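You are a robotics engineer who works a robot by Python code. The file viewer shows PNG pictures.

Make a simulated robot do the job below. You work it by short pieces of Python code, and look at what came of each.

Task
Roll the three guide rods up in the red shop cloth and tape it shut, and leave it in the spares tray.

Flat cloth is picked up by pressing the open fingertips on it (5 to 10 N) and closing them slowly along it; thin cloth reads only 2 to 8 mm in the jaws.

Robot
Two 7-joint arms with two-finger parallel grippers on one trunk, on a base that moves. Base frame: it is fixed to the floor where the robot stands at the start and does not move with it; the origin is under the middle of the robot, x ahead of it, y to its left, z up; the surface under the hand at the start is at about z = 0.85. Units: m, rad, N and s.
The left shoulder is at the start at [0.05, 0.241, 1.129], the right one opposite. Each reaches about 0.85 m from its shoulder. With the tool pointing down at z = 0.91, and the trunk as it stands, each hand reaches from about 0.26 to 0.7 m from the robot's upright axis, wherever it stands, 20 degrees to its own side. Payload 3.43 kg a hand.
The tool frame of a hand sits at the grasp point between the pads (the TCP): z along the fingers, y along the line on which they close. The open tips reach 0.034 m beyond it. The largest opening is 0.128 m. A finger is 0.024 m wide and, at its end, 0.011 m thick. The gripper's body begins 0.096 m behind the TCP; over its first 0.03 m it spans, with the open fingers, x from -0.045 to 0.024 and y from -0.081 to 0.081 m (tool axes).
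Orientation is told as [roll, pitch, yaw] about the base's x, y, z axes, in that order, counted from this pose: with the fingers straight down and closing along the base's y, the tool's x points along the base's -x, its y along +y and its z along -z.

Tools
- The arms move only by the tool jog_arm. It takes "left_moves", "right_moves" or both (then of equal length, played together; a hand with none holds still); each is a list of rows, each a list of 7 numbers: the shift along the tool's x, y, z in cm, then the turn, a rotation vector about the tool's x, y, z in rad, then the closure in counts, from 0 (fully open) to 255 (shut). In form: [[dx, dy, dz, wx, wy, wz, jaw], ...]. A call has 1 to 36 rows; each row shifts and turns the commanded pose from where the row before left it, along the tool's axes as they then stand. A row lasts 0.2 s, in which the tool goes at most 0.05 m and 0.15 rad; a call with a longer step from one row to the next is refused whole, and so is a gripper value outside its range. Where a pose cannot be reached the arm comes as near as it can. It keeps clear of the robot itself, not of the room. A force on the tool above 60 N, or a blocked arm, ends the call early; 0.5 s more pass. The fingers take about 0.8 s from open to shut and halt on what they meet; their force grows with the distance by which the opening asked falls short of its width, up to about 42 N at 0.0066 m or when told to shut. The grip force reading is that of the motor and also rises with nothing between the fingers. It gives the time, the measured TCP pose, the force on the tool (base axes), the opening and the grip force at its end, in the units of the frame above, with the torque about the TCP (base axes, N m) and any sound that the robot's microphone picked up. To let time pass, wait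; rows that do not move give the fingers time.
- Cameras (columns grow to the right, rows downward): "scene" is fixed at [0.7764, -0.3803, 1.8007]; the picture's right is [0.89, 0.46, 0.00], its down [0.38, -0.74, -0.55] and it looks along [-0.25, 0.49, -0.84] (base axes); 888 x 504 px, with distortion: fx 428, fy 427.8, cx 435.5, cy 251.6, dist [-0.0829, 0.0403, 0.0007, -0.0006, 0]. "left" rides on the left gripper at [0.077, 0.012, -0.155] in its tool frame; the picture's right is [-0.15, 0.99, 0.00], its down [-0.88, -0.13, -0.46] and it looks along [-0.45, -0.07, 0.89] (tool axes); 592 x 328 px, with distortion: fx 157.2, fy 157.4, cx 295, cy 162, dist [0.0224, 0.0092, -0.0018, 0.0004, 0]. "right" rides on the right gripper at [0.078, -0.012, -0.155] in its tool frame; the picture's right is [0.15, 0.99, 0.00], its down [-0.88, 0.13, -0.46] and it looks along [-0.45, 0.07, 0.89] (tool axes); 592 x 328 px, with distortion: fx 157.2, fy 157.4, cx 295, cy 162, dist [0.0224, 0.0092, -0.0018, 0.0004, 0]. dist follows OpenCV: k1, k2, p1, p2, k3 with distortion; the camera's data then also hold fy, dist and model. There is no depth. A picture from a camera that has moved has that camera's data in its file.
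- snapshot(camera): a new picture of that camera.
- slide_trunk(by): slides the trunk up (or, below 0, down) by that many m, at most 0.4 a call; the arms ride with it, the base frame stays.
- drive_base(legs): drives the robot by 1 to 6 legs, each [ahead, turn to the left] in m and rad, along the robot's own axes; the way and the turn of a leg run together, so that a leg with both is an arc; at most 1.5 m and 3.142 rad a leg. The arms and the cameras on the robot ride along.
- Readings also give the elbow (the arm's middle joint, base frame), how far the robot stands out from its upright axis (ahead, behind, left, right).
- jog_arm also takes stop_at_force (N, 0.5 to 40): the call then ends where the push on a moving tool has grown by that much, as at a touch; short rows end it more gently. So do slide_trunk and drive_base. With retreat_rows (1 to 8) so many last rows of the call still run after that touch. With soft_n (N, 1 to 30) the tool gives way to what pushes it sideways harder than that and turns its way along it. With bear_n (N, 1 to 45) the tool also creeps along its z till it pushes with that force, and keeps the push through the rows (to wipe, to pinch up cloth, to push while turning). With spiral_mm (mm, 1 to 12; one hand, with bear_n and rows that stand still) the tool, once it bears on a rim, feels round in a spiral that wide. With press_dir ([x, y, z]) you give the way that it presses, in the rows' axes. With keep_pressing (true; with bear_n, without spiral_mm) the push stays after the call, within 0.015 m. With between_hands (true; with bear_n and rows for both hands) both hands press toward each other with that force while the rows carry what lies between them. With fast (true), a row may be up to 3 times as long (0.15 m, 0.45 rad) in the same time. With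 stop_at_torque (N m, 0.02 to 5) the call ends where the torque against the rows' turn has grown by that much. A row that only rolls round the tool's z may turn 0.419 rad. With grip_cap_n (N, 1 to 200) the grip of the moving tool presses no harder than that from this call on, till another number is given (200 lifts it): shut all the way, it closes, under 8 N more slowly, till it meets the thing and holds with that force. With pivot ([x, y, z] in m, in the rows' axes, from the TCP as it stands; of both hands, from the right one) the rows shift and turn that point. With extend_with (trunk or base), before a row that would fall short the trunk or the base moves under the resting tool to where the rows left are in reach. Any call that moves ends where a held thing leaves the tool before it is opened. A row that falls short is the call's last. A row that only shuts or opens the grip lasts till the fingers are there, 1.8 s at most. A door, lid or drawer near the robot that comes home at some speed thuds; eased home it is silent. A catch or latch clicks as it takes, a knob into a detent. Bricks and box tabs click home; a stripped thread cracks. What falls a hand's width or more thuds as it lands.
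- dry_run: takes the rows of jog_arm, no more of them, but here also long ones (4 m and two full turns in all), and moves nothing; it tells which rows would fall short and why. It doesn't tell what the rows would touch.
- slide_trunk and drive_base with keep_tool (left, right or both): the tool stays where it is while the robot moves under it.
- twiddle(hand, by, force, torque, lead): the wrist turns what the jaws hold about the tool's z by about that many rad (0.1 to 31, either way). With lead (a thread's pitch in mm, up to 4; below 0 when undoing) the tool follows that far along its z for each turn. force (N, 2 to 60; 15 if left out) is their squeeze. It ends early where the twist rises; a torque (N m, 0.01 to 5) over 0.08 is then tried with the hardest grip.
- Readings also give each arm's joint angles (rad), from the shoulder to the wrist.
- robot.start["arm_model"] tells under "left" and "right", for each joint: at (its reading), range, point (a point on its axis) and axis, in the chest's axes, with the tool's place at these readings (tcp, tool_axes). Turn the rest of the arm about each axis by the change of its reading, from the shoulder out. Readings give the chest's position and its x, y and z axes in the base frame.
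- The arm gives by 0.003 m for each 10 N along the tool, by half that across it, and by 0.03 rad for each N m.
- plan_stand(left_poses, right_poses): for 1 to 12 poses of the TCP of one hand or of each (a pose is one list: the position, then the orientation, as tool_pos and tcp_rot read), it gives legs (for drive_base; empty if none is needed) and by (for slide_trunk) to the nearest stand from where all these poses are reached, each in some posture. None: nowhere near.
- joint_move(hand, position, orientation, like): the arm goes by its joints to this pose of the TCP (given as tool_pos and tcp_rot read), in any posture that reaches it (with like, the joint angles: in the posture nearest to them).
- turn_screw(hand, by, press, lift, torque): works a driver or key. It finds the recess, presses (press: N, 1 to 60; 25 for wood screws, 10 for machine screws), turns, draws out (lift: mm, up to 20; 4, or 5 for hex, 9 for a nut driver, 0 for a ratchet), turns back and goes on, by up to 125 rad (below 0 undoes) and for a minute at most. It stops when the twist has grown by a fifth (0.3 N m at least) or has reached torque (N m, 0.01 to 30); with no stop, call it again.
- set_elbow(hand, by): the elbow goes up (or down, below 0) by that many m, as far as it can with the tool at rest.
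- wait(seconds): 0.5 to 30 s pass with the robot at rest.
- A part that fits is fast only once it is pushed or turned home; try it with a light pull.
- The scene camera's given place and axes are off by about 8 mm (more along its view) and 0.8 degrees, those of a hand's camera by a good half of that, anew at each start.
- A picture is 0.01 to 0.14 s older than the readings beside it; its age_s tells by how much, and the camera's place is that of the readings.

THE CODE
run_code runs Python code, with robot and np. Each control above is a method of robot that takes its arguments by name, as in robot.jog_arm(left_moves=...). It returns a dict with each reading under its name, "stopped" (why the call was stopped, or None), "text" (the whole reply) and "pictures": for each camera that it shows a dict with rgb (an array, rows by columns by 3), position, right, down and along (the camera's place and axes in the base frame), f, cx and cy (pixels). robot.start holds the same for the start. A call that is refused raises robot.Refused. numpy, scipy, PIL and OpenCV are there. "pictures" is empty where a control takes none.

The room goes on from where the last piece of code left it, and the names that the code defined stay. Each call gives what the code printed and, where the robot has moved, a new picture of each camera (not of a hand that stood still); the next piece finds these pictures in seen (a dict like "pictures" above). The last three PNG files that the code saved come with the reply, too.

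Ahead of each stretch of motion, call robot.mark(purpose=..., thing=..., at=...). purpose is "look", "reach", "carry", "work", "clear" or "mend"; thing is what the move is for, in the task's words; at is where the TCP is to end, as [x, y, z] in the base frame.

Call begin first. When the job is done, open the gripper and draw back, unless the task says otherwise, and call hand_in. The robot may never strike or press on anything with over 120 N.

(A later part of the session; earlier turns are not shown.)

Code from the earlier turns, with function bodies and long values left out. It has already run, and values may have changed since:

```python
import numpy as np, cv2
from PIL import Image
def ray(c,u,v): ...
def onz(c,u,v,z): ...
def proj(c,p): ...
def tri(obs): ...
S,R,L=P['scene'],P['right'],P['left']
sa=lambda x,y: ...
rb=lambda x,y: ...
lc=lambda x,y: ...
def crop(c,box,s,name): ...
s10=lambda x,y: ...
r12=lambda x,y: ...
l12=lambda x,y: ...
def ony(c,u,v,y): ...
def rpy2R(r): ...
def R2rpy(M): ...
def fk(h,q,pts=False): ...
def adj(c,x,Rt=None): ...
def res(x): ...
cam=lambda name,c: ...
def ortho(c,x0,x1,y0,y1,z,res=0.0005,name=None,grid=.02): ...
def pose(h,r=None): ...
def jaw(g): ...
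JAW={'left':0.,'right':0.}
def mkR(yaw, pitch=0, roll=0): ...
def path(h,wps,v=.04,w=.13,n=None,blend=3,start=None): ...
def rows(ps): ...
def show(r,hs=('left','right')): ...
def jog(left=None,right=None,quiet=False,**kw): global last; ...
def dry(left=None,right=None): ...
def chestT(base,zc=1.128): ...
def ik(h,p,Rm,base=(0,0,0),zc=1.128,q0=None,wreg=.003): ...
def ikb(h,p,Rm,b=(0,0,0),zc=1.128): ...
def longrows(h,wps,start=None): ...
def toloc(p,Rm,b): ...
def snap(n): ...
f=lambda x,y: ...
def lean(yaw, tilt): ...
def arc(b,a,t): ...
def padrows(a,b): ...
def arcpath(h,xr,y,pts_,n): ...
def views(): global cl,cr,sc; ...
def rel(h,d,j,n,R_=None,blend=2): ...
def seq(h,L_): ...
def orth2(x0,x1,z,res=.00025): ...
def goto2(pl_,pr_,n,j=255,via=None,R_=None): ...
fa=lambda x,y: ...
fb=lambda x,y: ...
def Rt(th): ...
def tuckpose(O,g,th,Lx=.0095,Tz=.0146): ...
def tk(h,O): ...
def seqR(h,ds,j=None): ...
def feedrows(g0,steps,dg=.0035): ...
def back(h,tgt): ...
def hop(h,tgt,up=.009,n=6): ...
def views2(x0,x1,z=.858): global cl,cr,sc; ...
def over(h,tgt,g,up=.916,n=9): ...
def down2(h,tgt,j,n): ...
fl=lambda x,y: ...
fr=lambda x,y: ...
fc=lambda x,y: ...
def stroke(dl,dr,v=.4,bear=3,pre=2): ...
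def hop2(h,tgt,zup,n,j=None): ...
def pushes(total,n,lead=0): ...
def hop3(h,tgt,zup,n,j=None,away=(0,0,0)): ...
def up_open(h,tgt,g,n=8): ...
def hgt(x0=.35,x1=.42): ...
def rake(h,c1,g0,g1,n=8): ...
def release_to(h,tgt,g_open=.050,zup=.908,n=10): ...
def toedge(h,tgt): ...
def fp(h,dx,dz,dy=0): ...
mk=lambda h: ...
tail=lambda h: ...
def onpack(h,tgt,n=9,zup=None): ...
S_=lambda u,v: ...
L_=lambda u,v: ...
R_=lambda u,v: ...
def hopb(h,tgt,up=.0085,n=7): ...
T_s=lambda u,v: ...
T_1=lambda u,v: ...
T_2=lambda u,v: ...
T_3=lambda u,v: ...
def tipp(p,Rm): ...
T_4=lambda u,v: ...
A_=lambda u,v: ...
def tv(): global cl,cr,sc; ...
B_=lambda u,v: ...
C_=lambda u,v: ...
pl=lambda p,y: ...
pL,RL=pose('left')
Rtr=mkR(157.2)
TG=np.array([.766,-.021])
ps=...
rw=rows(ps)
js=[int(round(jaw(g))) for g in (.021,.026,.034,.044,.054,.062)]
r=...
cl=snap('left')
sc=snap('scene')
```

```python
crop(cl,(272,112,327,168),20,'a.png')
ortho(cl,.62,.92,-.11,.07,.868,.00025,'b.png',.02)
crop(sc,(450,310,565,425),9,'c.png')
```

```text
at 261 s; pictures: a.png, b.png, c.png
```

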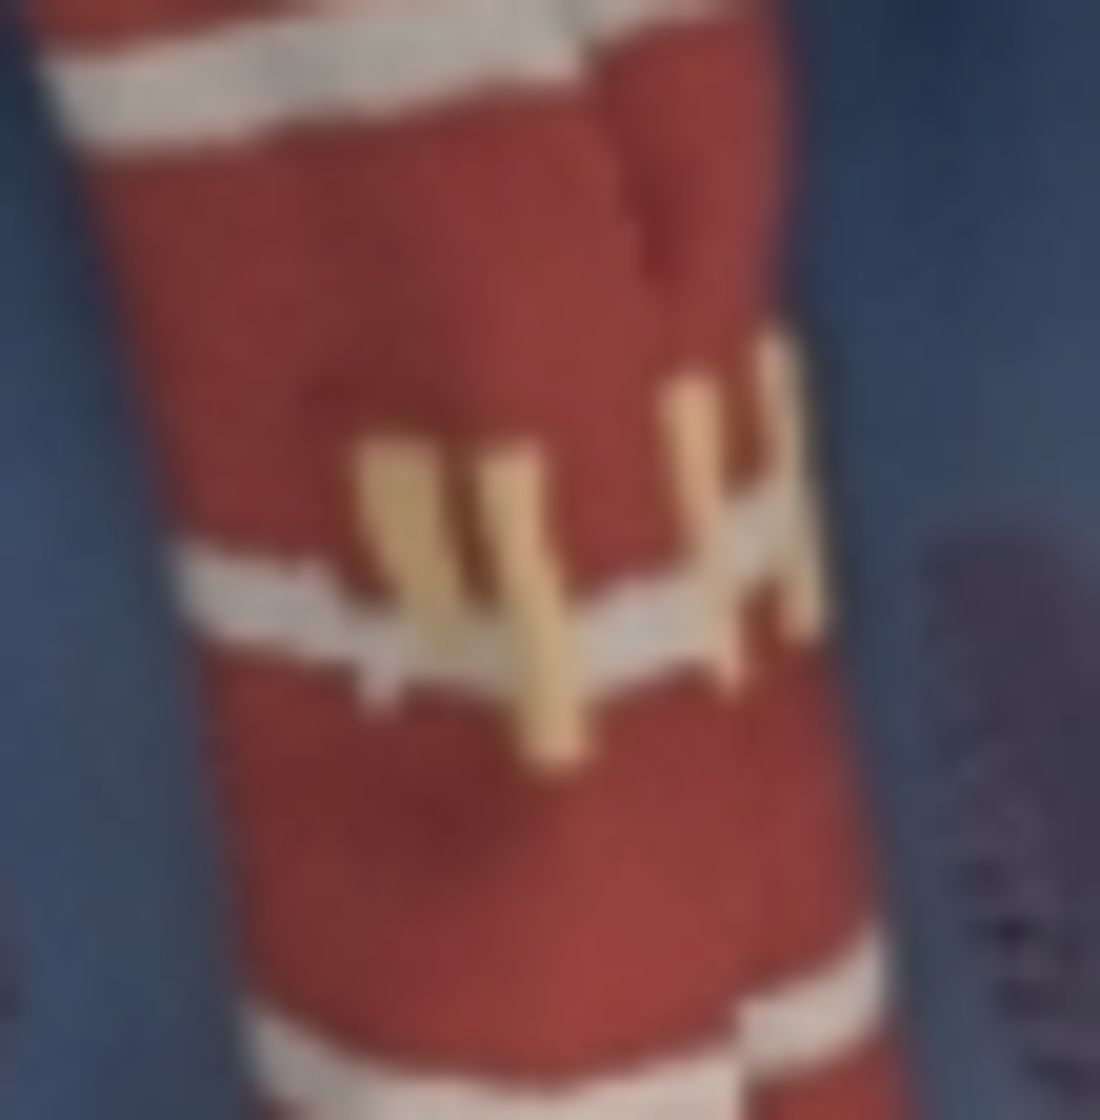

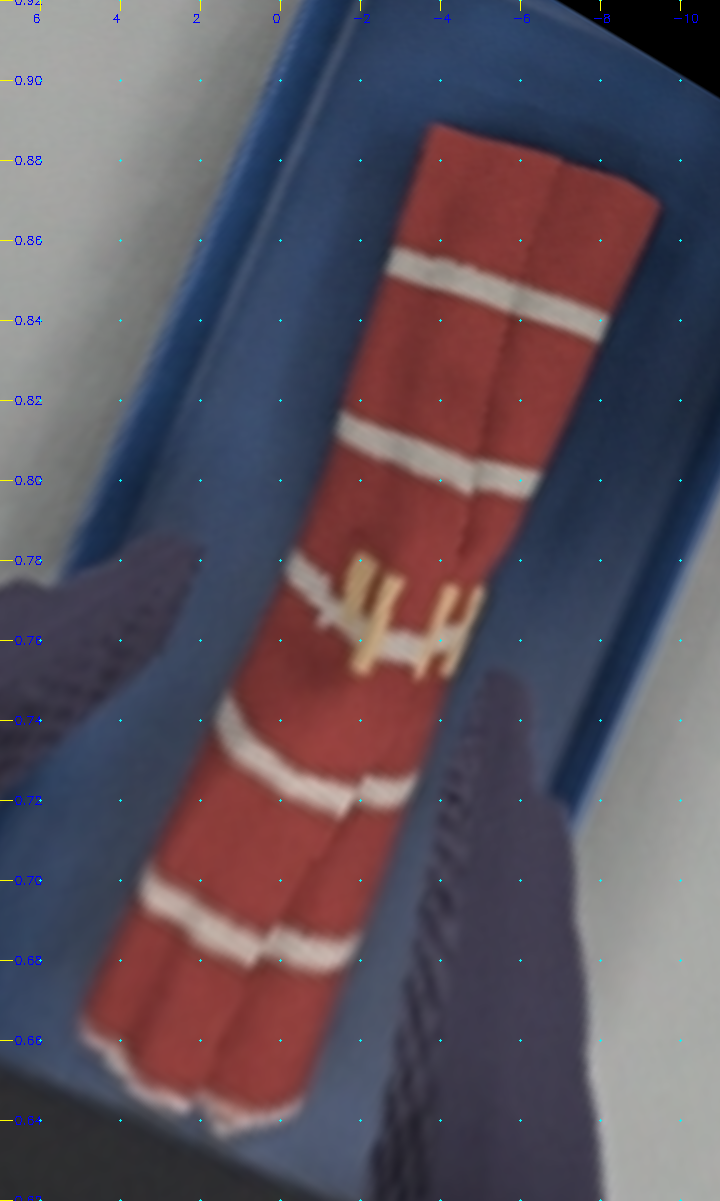

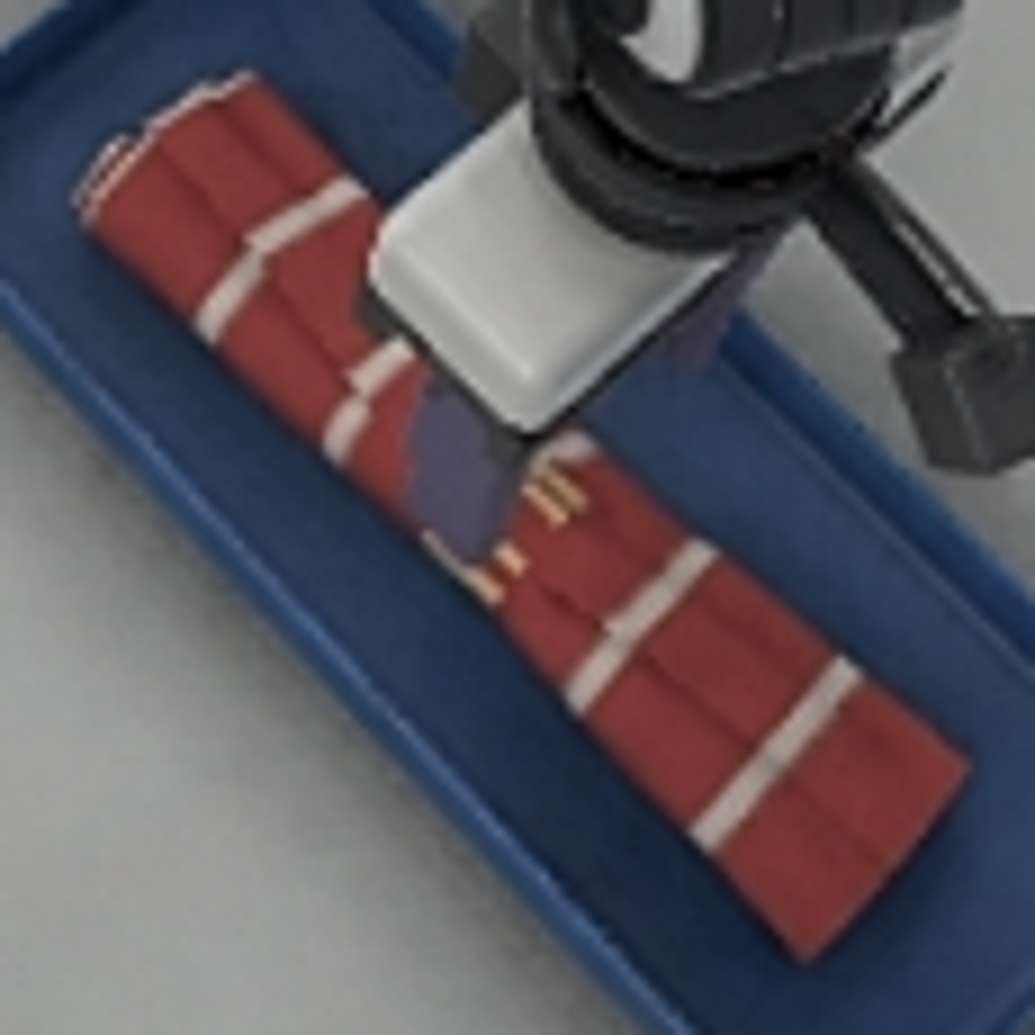

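```python
robot.mark(purpose='clear',thing='taped roll in the spares tray',at=[0.58,0.07,1.05])
pL,RL=pose('left')
ll=rows(path('left',[(pL+[-.012,.005,.04],None,None,.02),((.58,.07,1.05),mkR(140),0,.035)],blend=3))
n=len(ll);rr=[[0,0,0,0,0,0,int(j)] for j in np.linspace(JAW['right'],0,n+1)[1:]]
dry(left=ll)
r=jog(left=ll,right=rr)
cl=snap('left');sc=snap('scene');crop(sc,(420,275,605,455),6,'c.png')
Image.fromarray(np.concatenate([S['rgb'] if 'rgb' in S else S['scene']['rgb'],sc['rgb']],0)).save('b.png')
```

```text
every row is in reach
t 263.9 stopped: None
  left [0.5789, 0.0717, 1.0509] [  0.2   0.1 140. ] F [0.1, 0.3, -0.3] M [0.0, 0.03, -0.02] gap 0.1276 gf 0.1 q [1.796, 1.257, -1.293, 1.909, -1.321, 2.002, 0.623]
  right [0.2796, -0.4649, 0.9998] [-5.2 -0.2 61.7] F [0.8, 0.6, 0.4] M [-0.01, 0.01, 0.01] gap 0.1276 gf 0.0 q [1.606, 0.937, -1.251, 1.934, -1.494, 1.829, 2.468]
   left joints allow a turn about the tool's z of: [3.491, -2.269] | right joints allow a turn about the tool's z of: [0.524, -5.411]
at 264 s; pictures: scene, right, left, c.png, b.png
```

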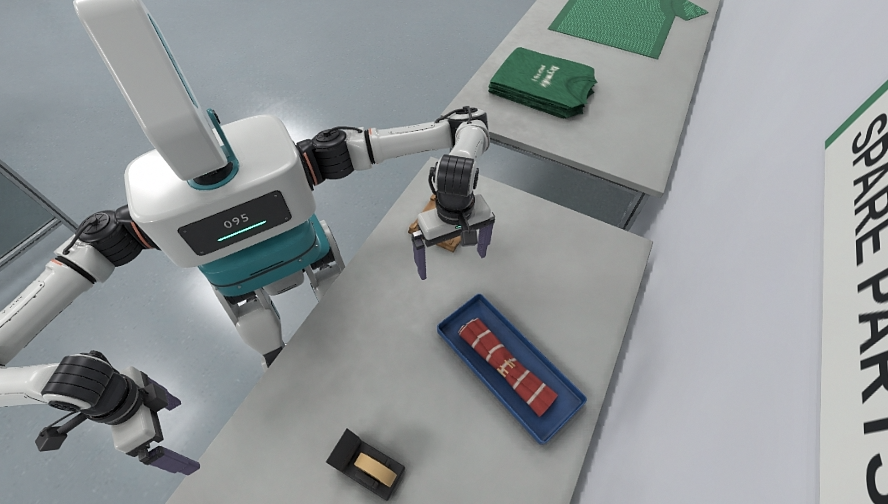

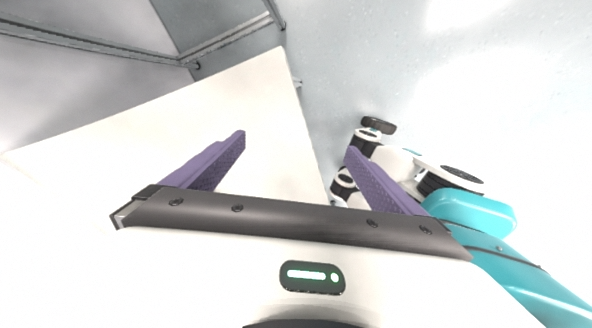

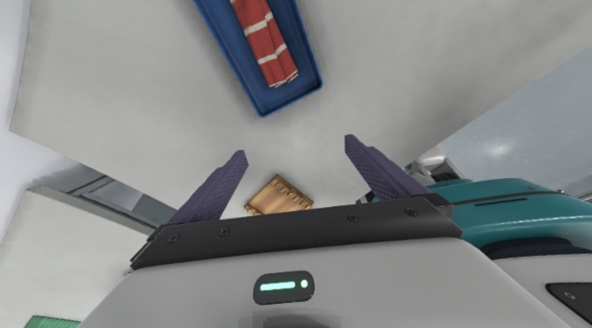

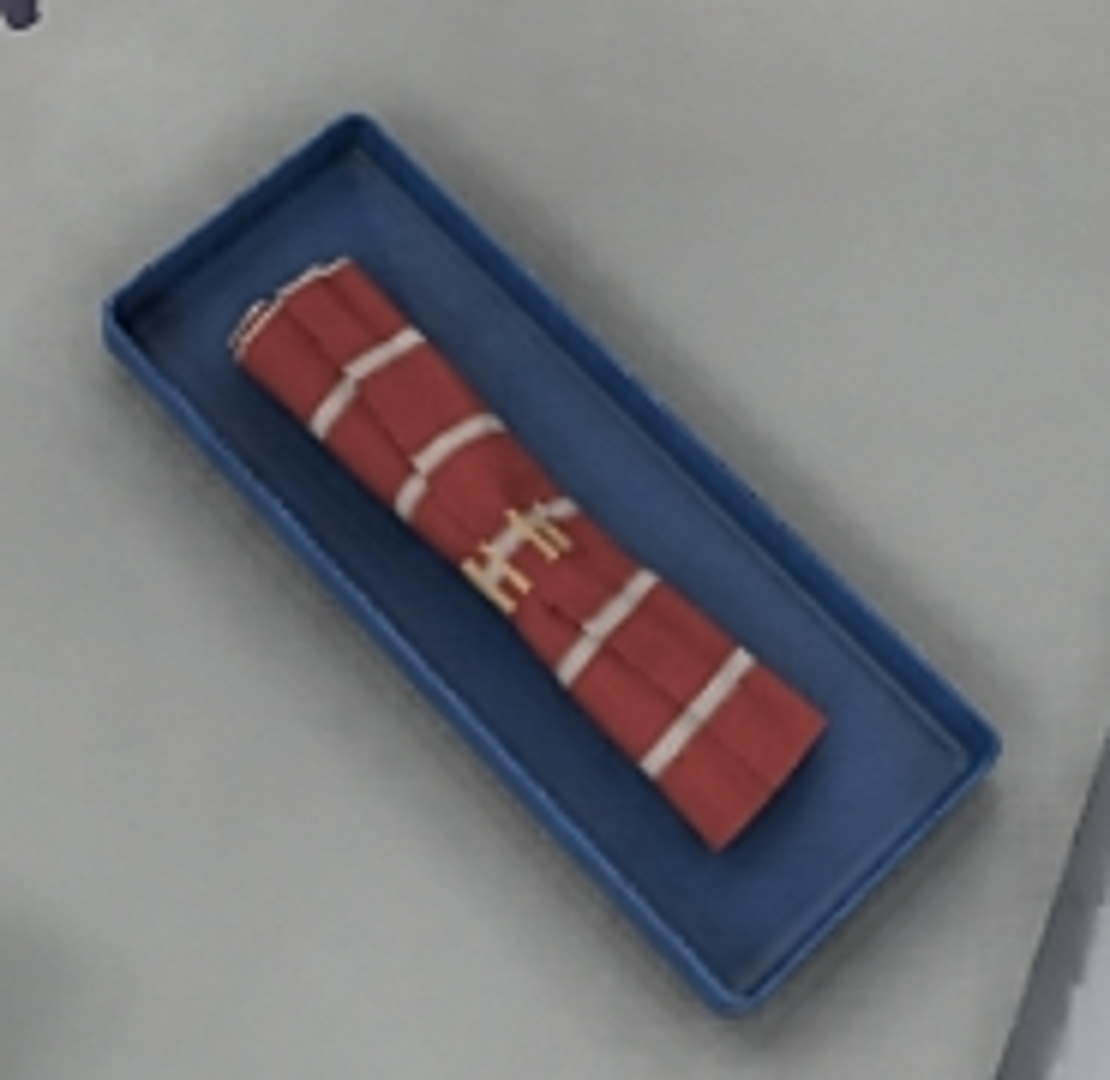

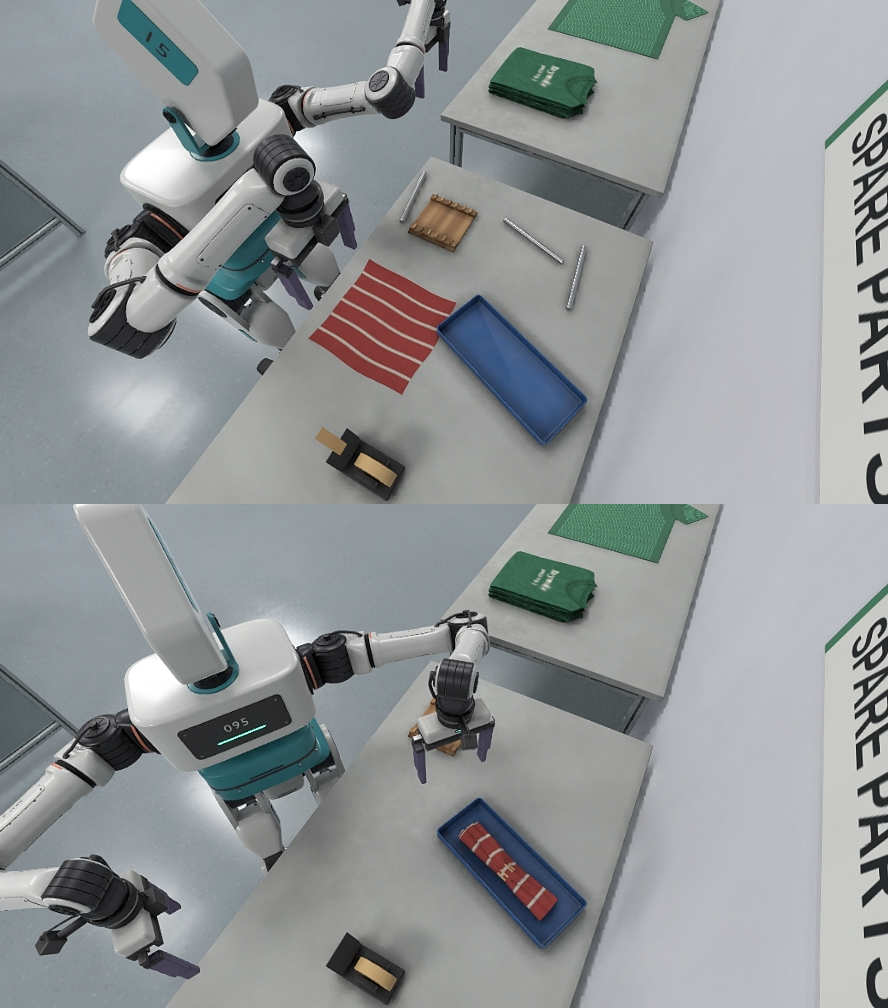

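Request:
hand_in()

```text
Handed in.
```

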